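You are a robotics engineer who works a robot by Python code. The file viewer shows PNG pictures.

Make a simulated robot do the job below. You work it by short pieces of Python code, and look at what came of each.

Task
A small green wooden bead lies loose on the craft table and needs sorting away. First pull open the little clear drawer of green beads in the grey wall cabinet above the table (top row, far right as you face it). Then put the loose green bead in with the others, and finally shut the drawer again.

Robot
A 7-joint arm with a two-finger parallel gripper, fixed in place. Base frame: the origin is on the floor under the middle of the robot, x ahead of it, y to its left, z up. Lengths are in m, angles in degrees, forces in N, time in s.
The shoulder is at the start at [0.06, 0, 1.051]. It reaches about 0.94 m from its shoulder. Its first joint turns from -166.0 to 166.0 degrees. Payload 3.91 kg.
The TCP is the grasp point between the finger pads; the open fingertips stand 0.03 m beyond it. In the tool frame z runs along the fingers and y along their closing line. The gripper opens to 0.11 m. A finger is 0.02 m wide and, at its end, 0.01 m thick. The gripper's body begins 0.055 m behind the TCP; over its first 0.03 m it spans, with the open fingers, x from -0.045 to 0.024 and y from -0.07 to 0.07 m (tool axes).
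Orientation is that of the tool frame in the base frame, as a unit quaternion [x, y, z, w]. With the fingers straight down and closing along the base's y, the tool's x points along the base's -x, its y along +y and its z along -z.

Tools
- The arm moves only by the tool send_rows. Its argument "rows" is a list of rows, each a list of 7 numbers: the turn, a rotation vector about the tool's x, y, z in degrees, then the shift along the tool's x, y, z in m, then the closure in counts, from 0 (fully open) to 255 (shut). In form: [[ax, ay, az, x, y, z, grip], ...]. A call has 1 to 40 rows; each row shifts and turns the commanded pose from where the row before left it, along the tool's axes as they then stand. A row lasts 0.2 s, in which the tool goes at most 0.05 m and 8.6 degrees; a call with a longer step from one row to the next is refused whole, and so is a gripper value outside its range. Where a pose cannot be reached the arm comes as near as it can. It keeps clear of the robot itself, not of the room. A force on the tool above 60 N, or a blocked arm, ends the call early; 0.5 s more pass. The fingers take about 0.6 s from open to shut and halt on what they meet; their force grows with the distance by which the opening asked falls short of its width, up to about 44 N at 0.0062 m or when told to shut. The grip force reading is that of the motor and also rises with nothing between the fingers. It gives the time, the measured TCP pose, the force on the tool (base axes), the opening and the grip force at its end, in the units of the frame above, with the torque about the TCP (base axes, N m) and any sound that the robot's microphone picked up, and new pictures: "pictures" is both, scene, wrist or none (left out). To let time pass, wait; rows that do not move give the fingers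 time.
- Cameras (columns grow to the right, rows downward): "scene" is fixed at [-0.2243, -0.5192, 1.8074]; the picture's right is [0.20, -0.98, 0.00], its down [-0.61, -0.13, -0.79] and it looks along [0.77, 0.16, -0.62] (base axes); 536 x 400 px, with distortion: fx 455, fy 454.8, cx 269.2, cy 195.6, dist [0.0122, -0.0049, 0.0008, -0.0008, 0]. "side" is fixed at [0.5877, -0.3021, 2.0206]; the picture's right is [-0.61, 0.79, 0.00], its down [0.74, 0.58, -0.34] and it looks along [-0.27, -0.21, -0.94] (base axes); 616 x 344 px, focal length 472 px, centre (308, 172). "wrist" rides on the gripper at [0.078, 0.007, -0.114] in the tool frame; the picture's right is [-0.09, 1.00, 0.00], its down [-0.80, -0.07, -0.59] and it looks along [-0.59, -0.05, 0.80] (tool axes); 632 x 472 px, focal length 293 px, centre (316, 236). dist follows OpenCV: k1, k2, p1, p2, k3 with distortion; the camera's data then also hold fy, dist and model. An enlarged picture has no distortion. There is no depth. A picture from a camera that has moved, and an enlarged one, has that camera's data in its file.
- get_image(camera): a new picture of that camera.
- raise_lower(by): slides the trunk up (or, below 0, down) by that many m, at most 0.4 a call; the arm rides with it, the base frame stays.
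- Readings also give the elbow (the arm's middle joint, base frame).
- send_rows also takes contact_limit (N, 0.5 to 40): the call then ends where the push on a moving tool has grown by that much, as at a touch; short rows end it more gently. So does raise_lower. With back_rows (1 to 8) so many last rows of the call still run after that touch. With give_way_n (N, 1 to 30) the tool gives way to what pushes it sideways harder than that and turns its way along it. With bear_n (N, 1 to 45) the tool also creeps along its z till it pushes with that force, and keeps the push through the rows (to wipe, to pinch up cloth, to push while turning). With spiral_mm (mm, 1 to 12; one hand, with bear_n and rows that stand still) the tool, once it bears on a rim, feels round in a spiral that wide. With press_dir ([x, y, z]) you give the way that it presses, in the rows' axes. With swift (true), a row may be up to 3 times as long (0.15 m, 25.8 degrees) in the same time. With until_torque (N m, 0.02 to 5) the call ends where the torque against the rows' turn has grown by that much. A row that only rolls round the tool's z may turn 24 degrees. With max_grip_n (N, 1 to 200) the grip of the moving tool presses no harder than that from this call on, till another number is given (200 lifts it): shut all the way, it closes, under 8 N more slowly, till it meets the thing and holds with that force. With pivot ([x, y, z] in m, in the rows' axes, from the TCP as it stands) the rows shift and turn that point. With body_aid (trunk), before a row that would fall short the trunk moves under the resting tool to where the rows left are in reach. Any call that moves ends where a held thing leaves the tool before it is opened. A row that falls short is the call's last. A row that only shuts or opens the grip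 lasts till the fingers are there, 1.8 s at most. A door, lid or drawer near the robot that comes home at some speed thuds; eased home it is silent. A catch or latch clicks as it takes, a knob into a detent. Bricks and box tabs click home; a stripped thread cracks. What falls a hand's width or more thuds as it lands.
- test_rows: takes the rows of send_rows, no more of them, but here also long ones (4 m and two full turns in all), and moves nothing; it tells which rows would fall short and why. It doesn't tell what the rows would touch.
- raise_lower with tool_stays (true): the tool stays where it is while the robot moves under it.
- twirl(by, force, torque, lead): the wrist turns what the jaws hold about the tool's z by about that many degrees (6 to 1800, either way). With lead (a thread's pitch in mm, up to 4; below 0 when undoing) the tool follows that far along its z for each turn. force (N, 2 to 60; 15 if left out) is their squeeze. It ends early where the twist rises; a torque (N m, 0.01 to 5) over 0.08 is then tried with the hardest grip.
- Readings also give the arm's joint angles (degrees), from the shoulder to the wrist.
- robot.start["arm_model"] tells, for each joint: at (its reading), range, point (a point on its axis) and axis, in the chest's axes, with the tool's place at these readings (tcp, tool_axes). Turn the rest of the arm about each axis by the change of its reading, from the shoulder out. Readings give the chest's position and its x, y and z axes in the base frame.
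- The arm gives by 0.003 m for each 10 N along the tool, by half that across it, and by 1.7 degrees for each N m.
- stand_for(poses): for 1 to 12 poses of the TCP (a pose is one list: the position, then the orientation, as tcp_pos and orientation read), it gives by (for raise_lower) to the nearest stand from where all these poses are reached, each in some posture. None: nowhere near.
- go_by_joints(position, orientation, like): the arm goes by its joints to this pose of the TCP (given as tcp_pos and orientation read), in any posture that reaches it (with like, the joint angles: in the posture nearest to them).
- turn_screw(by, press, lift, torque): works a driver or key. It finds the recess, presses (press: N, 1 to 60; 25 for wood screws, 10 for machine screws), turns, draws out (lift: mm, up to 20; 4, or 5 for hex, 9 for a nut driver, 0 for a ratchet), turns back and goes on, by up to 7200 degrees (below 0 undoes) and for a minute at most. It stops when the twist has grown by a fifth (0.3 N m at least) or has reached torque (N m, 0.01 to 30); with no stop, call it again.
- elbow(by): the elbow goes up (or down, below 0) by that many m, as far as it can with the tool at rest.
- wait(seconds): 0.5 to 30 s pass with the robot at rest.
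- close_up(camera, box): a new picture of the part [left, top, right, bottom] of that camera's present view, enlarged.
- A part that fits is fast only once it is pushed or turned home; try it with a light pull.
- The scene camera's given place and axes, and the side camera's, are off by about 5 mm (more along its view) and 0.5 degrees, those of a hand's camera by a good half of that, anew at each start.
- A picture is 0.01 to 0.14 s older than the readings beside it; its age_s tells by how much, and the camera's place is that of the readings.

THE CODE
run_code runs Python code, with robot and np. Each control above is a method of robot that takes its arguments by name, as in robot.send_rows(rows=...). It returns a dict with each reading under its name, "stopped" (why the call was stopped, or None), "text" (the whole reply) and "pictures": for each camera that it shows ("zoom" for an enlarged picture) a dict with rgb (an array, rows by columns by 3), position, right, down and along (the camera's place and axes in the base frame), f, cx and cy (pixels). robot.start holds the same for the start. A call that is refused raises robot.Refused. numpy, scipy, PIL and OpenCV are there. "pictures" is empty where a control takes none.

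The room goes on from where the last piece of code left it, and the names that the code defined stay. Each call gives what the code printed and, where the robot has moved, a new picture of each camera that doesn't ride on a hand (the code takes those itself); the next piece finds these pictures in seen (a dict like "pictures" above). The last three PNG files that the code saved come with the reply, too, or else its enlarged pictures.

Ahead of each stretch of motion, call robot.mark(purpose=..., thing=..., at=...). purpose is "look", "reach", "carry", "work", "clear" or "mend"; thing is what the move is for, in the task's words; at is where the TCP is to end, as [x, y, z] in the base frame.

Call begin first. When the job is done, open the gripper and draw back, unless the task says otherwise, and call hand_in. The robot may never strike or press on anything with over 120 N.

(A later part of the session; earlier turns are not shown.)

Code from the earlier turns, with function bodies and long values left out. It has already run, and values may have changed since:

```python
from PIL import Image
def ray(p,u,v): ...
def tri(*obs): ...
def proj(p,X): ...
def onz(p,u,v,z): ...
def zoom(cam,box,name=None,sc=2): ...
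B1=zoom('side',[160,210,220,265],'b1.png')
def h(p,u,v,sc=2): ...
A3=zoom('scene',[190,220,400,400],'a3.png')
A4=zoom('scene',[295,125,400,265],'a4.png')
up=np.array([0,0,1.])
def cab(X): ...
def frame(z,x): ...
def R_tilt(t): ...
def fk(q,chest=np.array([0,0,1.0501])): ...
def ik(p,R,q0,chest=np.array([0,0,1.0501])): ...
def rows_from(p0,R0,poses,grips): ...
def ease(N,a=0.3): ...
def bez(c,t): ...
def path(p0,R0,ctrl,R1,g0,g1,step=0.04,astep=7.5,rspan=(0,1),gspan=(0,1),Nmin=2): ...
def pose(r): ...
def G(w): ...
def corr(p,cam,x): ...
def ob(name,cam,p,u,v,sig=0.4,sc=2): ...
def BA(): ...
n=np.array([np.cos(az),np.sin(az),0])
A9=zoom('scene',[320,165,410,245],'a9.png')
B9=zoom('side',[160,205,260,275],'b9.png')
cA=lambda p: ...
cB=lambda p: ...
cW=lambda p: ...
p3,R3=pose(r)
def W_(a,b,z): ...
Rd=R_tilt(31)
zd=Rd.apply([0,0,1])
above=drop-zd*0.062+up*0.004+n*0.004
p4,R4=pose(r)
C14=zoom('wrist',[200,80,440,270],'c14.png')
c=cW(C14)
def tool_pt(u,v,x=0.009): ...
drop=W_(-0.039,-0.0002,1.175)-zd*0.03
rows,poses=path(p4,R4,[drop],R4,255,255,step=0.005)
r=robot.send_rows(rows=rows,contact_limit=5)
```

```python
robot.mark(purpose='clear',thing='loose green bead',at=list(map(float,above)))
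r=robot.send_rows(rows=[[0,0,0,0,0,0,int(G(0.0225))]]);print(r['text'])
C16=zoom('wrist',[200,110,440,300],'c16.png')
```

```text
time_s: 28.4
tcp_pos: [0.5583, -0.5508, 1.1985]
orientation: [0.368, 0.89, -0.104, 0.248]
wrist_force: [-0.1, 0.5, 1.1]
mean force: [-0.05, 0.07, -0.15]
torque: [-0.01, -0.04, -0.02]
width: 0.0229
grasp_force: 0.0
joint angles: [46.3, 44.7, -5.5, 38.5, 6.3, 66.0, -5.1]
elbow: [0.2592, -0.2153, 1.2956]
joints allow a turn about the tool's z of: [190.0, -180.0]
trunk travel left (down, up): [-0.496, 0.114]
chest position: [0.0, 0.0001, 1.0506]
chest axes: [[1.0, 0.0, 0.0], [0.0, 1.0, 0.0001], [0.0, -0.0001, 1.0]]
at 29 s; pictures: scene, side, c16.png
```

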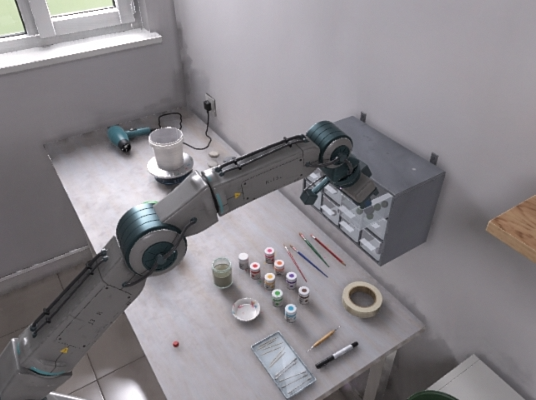

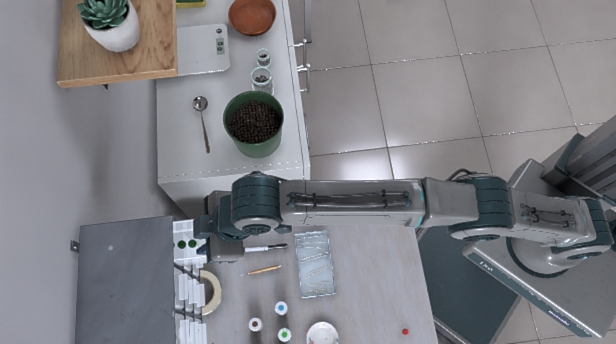

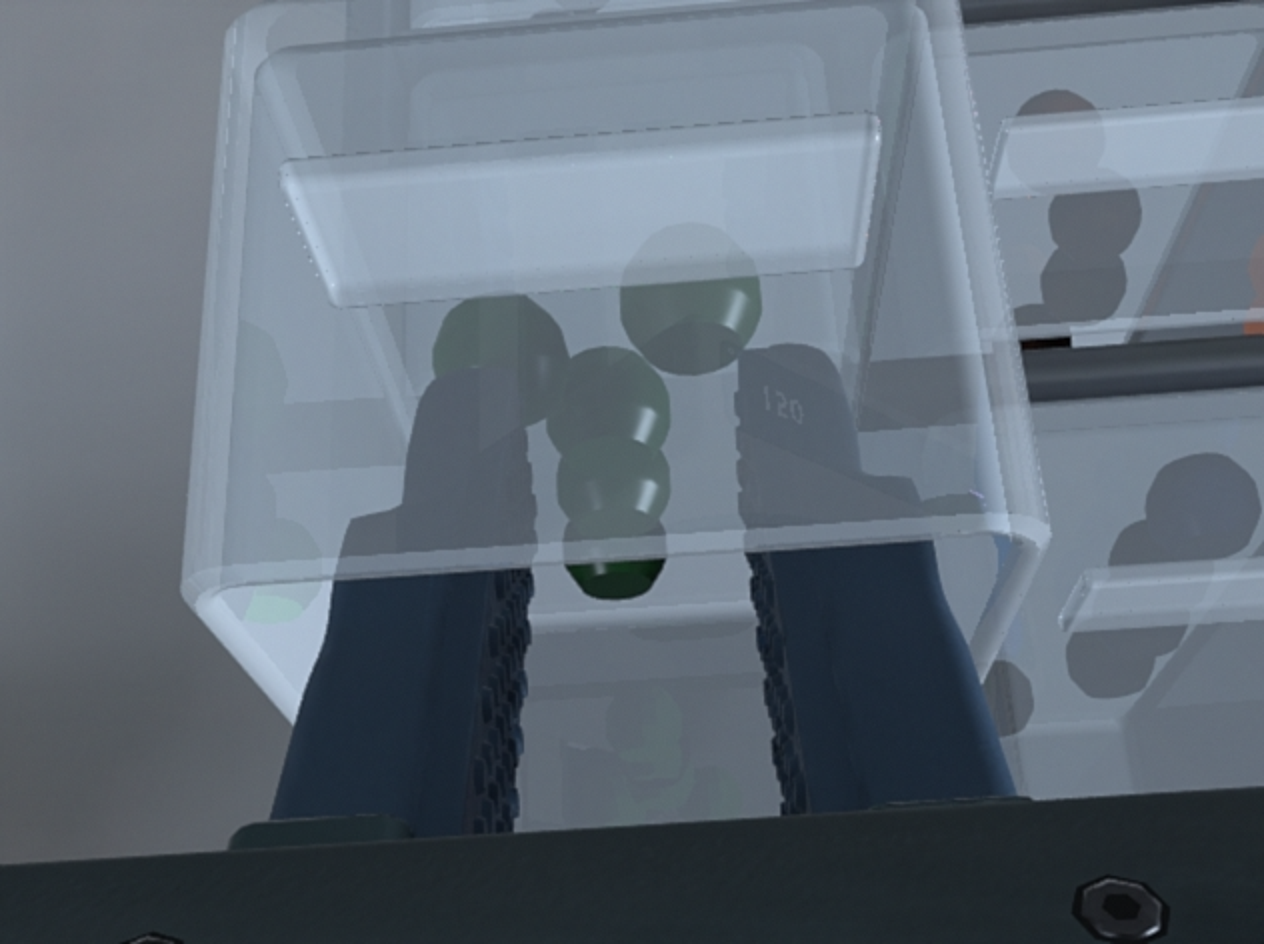

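```python
p5,R5=pose(r)
Rp=R_tilt(45);zp=Rp.apply([0,0,1])
tip5=p5+R5.apply([0,0,.03])
ctrl=[W_(-0.055,0,1.25),W_(-0.11,0,1.29),W_(-0.135,0,1.198),W_(-0.106,0,1.1985)]
_,tp=path(tip5,R5,ctrl,Rp,0,0,step=0.018,rspan=(0.25,0.85))
poses=[(p-R.apply([0,0,.03]),R) for p,R in tp]
grips=[G(0.0225) if (p[2]<1.2 and i<8) else 255 for i,(p,R) in enumerate(tp)]
rows=rows_from(p5,R5,poses,grips)
print(len(rows),robot.test_rows(rows=rows+[[0,0,0,*map(float,Rp.inv().apply(n*0.105)),255]])['text'])
def clear(p,R,X):
    t=R.inv().apply(X-p)
    d1=np.hypot(max(abs(t[0])-0.011,0),max(t[2]-0.03,0));d2=np.hypot(max(t[0]-0.024,-0.045-t[0],0),max(t[2]+0.055,0))
    return round(min(d1,d2),4)
q=r['joint angles']
for (p,R),g in zip(poses,grips):
    q,e=ik(p,R,q);print(cab(p+R.apply([0,0,.03])),clear(p,R,W_(-0.0825,0,1.2105)),clear(p,R,W_(-0.099,0,1.1865)),int(g),q)
print(ik(poses[-1][0]+n*0.1,Rp,q))
```

```text
17 every row is in reach
[-0.0393  0.0009  1.1764] 0.0083 0.0348 202 [46.4 44.7 -5.4 37.9  6.4 66.5 -5.2]
[-0.0419  0.0008  1.1862] 0.0112 0.0377 202 [46.5 44.7 -5.4 36.2  6.4 68.1 -5.1]
[-0.0469  0.0007  1.2004] 0.0143 0.0408 255 [46.6 44.4 -5.4 34.3  6.4 70.3 -5. ]
[-0.0543  0.0005  1.2159] 0.0159 0.0425 255 [46.7 43.5 -5.5 33.3  6.3 72.2 -4.9]
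[-0.0636  0.0003  1.2295] 0.0163 0.0454 255 [46.7 41.9 -5.5 34.1  6.3 73.1 -5. ]
[-0.0737  0.0002  1.239 ] 0.0225 0.0492 255 [46.4 37.6 -5.5 40.6  6.3 69.3 -5.4]
[-0.0838  0.0001  1.2441] 0.0293 0.0517 255 [46.2 33.5 -5.5 47.7  6.3 64.7 -5.8]
[-0.0934  0.0001  1.245 ] 0.0343 0.0521 255 [45.9 29.7 -5.5 54.5  6.3 60.  -6.2]
[-0.1019  0.      1.2421] 0.0368 0.0502 255 [45.8 26.6 -5.4 60.8  6.4 55.1 -6.7]
[-0.1089  0.      1.236 ] 0.0365 0.0463 255 [45.7 23.9 -5.2 66.6  6.6 50.2 -7.2]
[-0.114   0.      1.2277] 0.0337 0.0411 255 [45.7 21.9 -5.  71.8  6.9 45.4 -7.7]
[-0.1167  0.      1.2183] 0.0303 0.0353 255 [45.9 20.5 -4.7 76.2  7.4 40.7 -8.4]
[-0.1168  0.      1.2093] 0.0272 0.0287 255 [46.1 19.7 -4.4 79.5  7.9 36.4 -9. ]
[-0.1143  0.      1.2028] 0.024 0.0223 255 [46.2 20.1 -4.2 80.3  8.1 35.  -9.3]
[-0.1106  0.      1.1995] 0.0206 0.0173 255 [46.2 20.7 -4.2 79.9  8.2 34.8 -9.3]
[-0.1073  0.      1.1985] 0.0175 0.0144 255 [46.2 21.2 -4.2 79.2  8.2 34.9 -9.3]
[-0.106   0.      1.1985] 0.0163 0.0134 255 [46.2 21.5 -4.2 78.9  8.2 35.  -9.2]
(array([46.5, 40.8, -4.7, 47.1,  7.8, 47.4, -6.7]), np.float64(0.01))
at 29 s; pictures: scene, side
```

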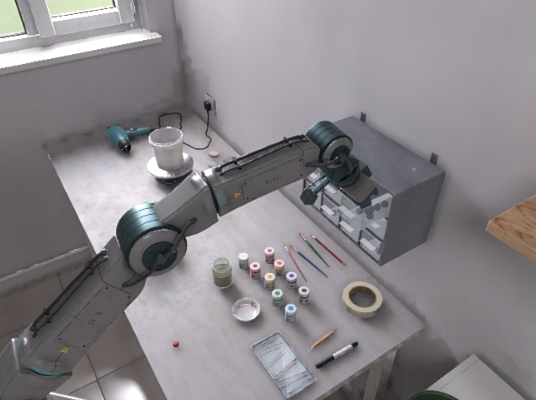

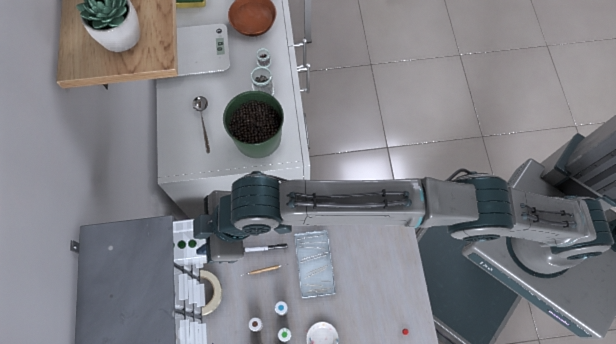

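```python
GC=250
rows=[x[:6]+[min(x[6],GC)] for x in rows]
robot.mark(purpose='reach',thing='front of the drawer of green beads',at=list(map(float,poses[-1][0])))
r=robot.send_rows(rows=rows);print(r['text'])
p6,R6=pose(r)
print([cab(p6+R6.apply([x,0,.03])) for x in(-.0095,0,.0095)],np.degrees((Rp.inv()*R6).as_rotvec()))
A17=zoom('scene',[315,160,415,245],'a17.png')
B17=zoom('side',[160,205,260,275],'b17.png')
```

```text
time_s: 32.3
tcp_pos: [0.5055, -0.4997, 1.2207]
orientation: [0.355, 0.854, -0.143, 0.352]
wrist_force: [-0.2, 0.2, -0.3]
torque: [0.02, 0.03, -0.02]
width: 0.0018
grasp_force: 0.1
joint angles: [48.2, 21.5, -1.5, 78.6, 6.7, 35.5, -8.1]
elbow: [0.1757, -0.1284, 1.3895]
joints allow a turn about the tool's z of: [210.0, -200.0]
trunk travel left (down, up): [-0.496, 0.114]
chest position: [-0.0001, -0.0, 1.0498]
chest axes: [[1.0, 0.0, 0.0], [0.0, 1.0, 0.0002], [0.0, -0.0002, 1.0]]
[array([-0.0997, -0.0001,  1.206 ]), array([-0.1064, -0.    ,  1.1994]), array([-0.1132, -0.    ,  1.1927])] [-0.2231  0.334   0.237 ]
at 32 s; pictures: scene, side, a17.png, b17.png
```

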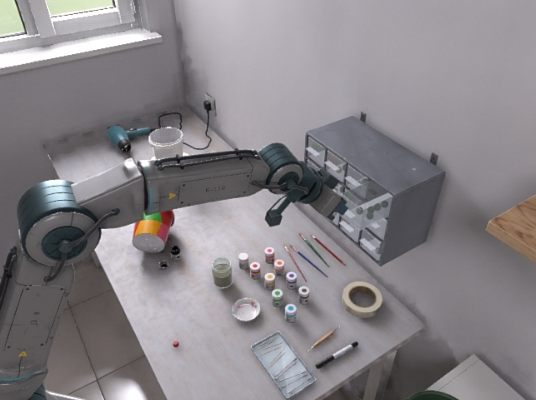

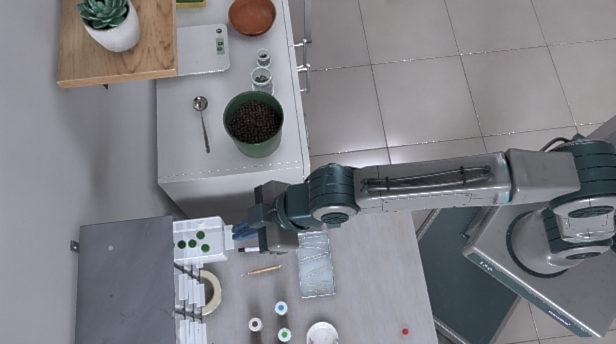

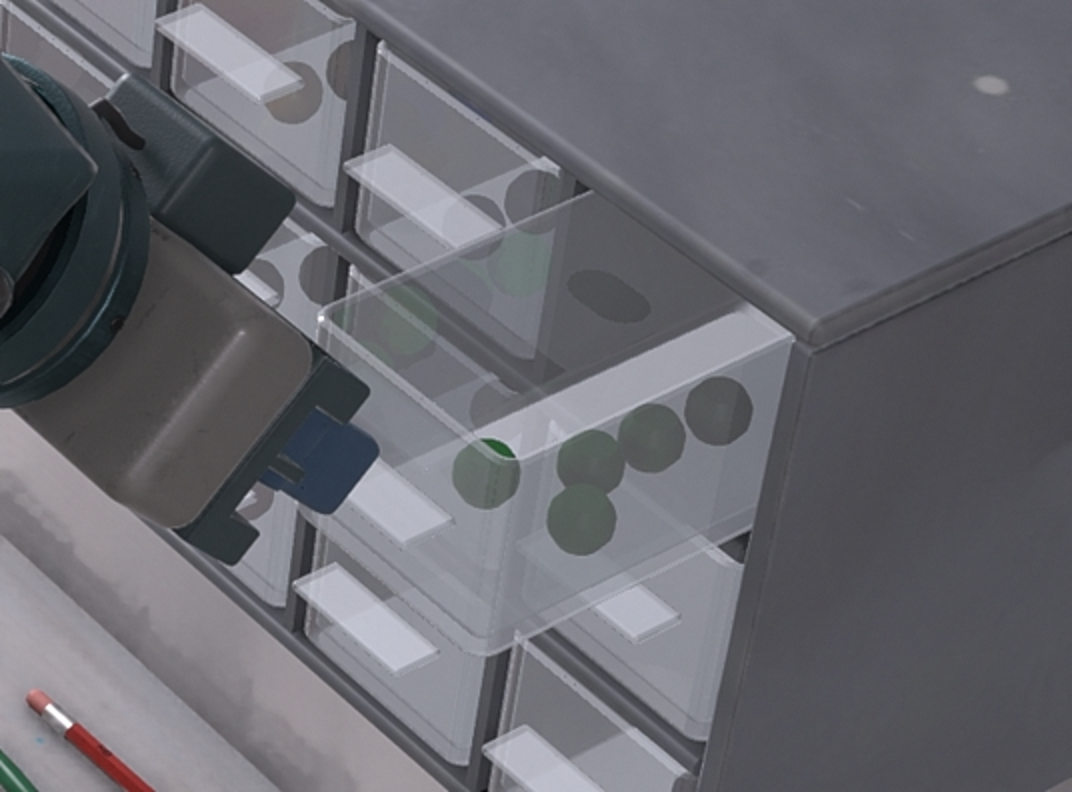

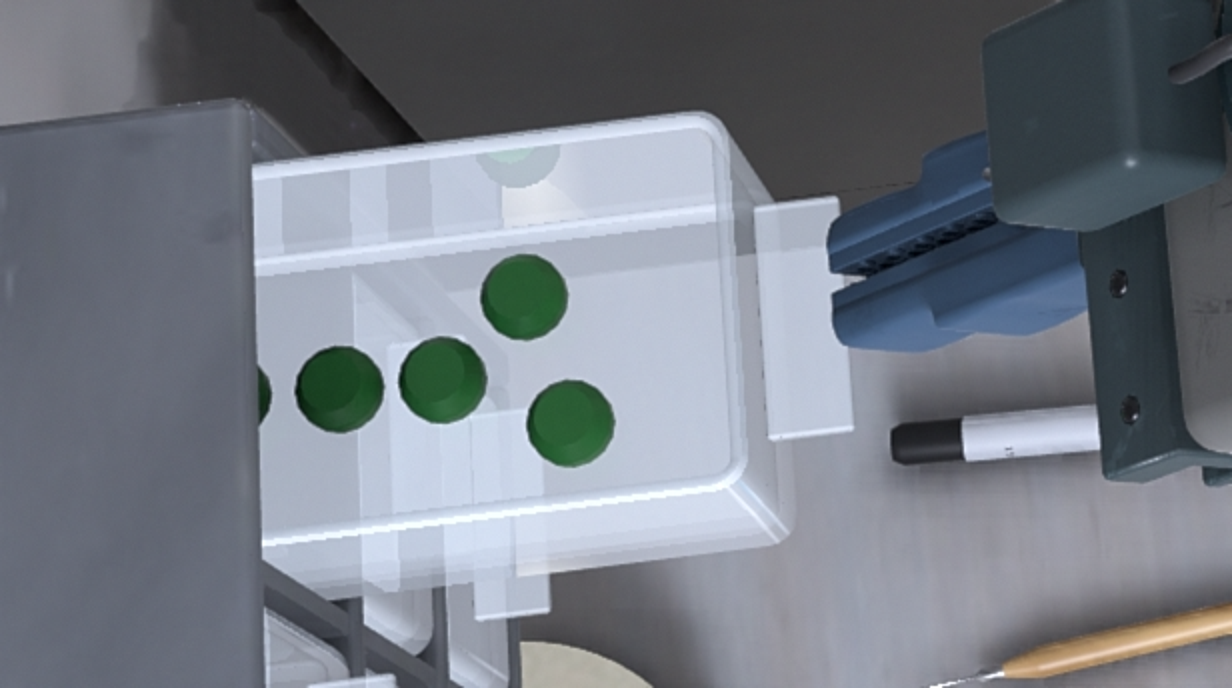

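```python
steps=[0.003]+[0.005]*18+[0.003,0.002,0.002,0.0015,0.0015,0.001]
print(sum(steps))
rows=[[0,0,0,*map(float,Rp.inv().apply(n*d-up*(0.0008 if i<3 else 0))),GC] for i,d in enumerate(steps)]
robot.mark(purpose='work',thing='drawer of green beads: push shut',at=list(map(float,p6+n*0.101-up*0.0024)))
r=robot.send_rows(rows=rows,contact_limit=6);print(r['text'])
p7,R7=pose(r)
print([cab(p7+R7.apply([x,0,.03])) for x in(-.0095,0,.0095)])
B18=zoom('side',[160,210,220,265],'b18.png')
C18=zoom('wrist',[200,80,480,290],'c18.png')
```

```text
0.10400000000000001
time_s: 37.9
tcp_pos: [0.5764, -0.5694, 1.2197]
orientation: [0.355, 0.854, -0.143, 0.353]
wrist_force: [0.1, 0.3, 0.1]
torque: [0.02, -0.01, -0.01]
width: 0.0018
grasp_force: 0.0
joint angles: [47.5, 40.8, -2.5, 46.9, 6.1, 47.7, -5.8]
elbow: [0.2461, -0.2052, 1.3118]
joints allow a turn about the tool's z of: [190.0, -180.0]
trunk travel left (down, up): [-0.496, 0.114]
chest position: [-0.0001, 0.0001, 1.0498]
chest axes: [[1.0, 0.0, 0.0], [0.0, 1.0, 0.0001], [0.0, -0.0001, 1.0]]
heard: click
stopped in row 25: the force on the tool changed by as much as was asked; the commanded pose now lies on the row's line, as far along as the tool got
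[array([-0.0002,  0.0008,  1.2051]), array([-0.007 ,  0.0008,  1.1984]), array([-0.0137,  0.0009,  1.1917])]
at 38 s; pictures: scene, side, b18.png, c18.png
```

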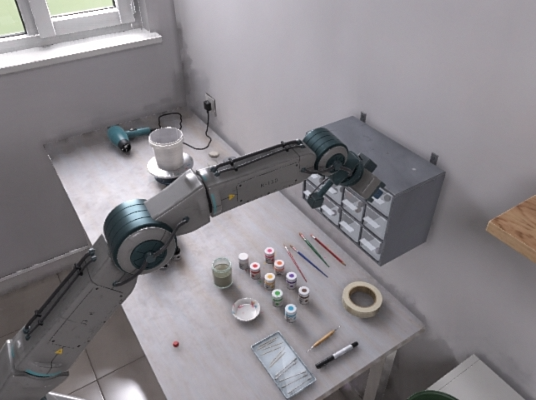

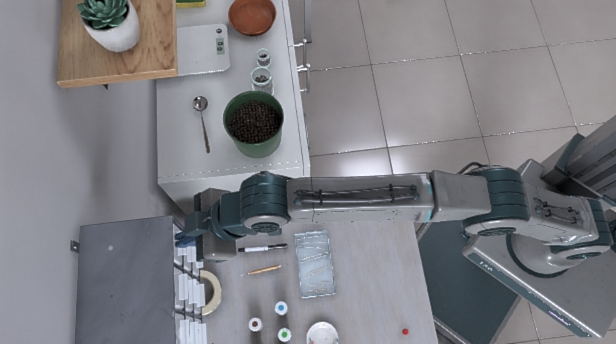

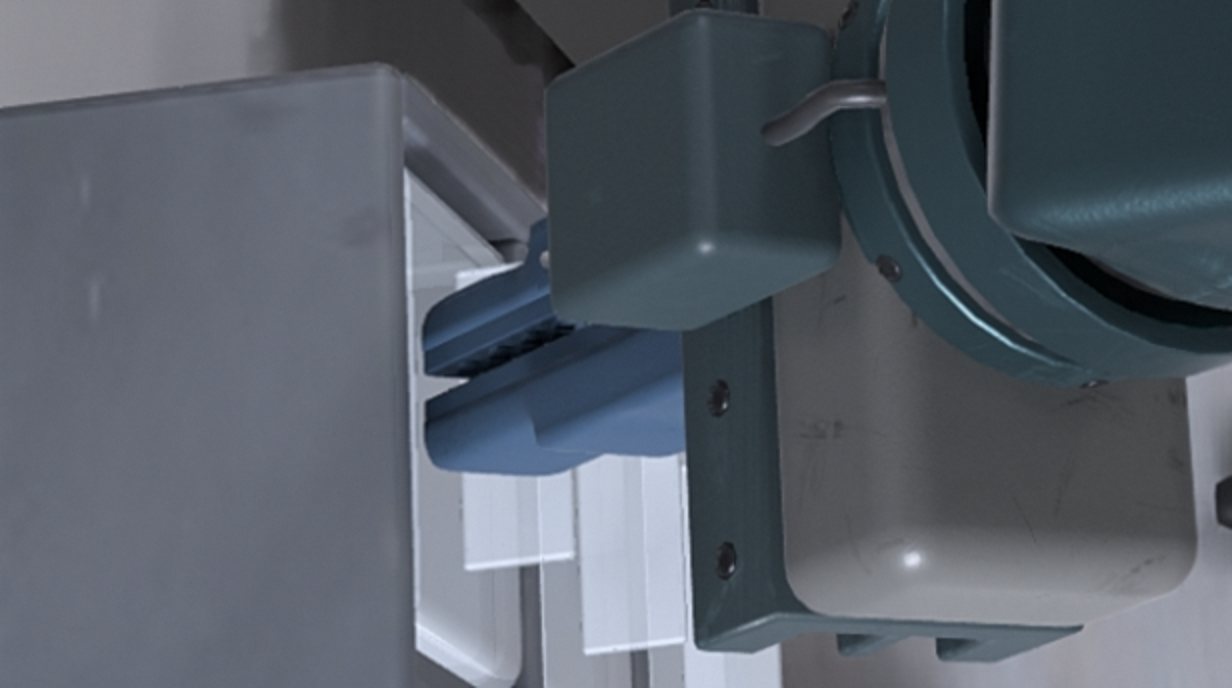

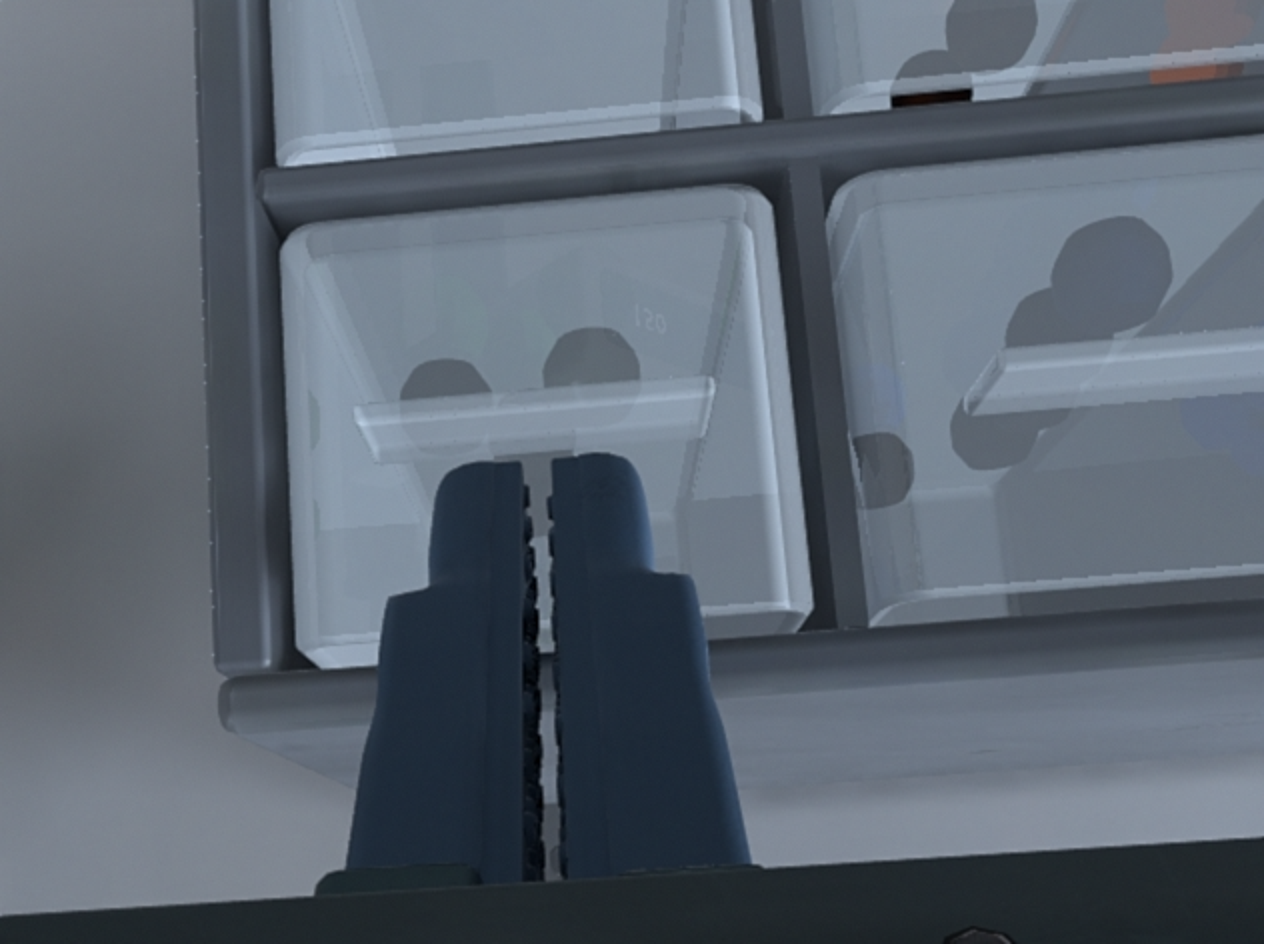

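```python
end=p7-n*0.16+up*0.05
robot.mark(purpose='clear',thing='drawer of green beads',at=list(map(float,end)))
rows,poses=path(p7,R7,[end],R7,GC,0,step=0.03,gspan=(0.25,0.9))
r=robot.send_rows(rows=rows);print(r['text'])
B19=zoom('side',[160,210,220,265]);A19=zoom('scene',[190,220,400,400]);A20=zoom('scene',[295,125,400,265])
Image.fromarray(np.hstack([B1['rgb'],B19['rgb']])).save('cmp1.png')
Image.fromarray(np.hstack([A3['rgb'],A19['rgb']])).save('cmp2.png')
Image.fromarray(np.hstack([A4['rgb'],A20['rgb']])).save('cmp3.png')
```

```text
time_s: 39.8
tcp_pos: [0.4632, -0.4573, 1.2694]
orientation: [0.354, 0.853, -0.146, 0.356]
wrist_force: [-0.3, -0.5, 0.1]
torque: [-0.01, -0.01, 0.01]
width: 0.1098
grasp_force: 0.1
joint angles: [47.6, 11.4, -2.6, 85.1, 6.6, 38.5, -8.4]
elbow: [0.1328, -0.0842, 1.4134]
joints allow a turn about the tool's z of: [190.0, -170.0]
trunk travel left (down, up): [-0.496, 0.114]
chest position: [-0.0001, 0.0002, 1.0498]
chest axes: [[1.0, 0.0, 0.0], [0.0, 1.0, 0.0], [0.0, 0.0, 1.0]]
at 40 s; pictures: scene, side, cmp1.png, cmp2.png, cmp3.png
```

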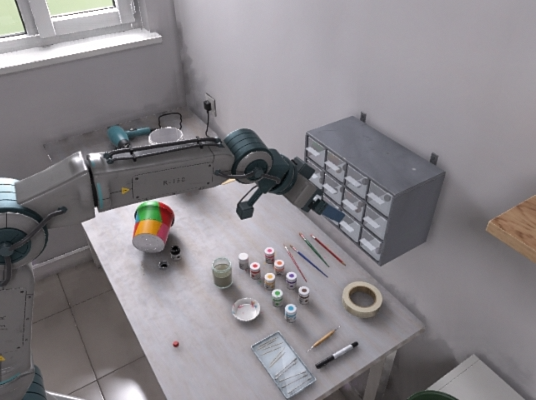

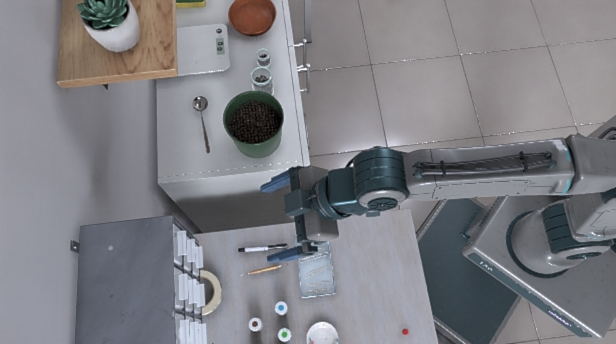

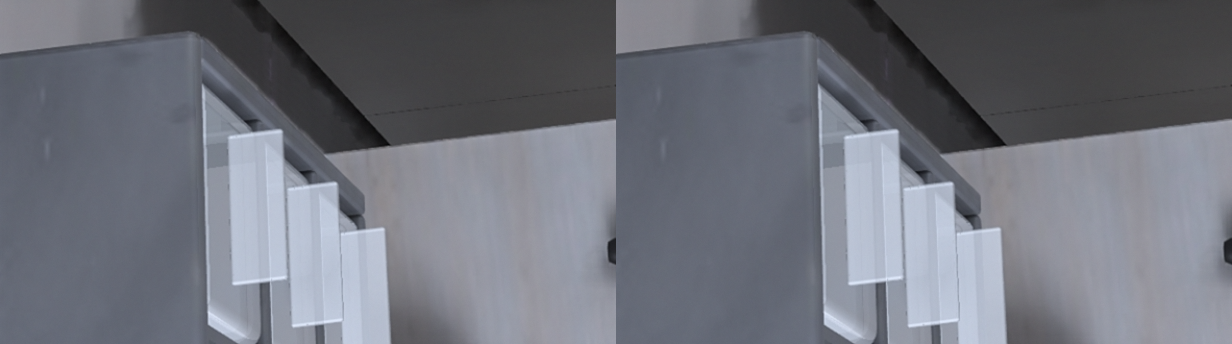

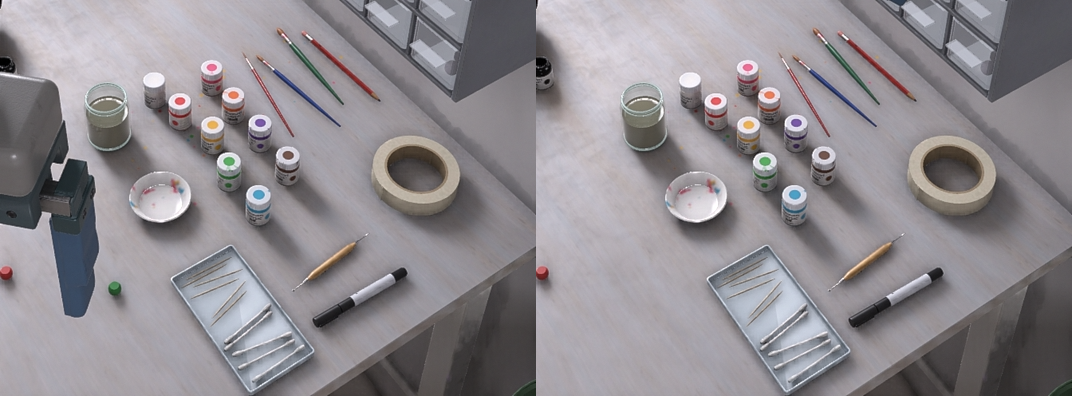

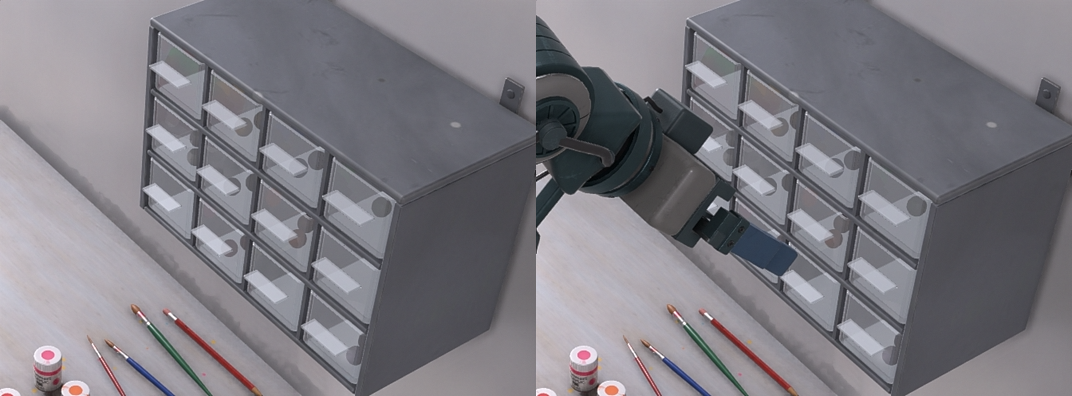

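Request:
hand_in()

```text
Handed in.
```

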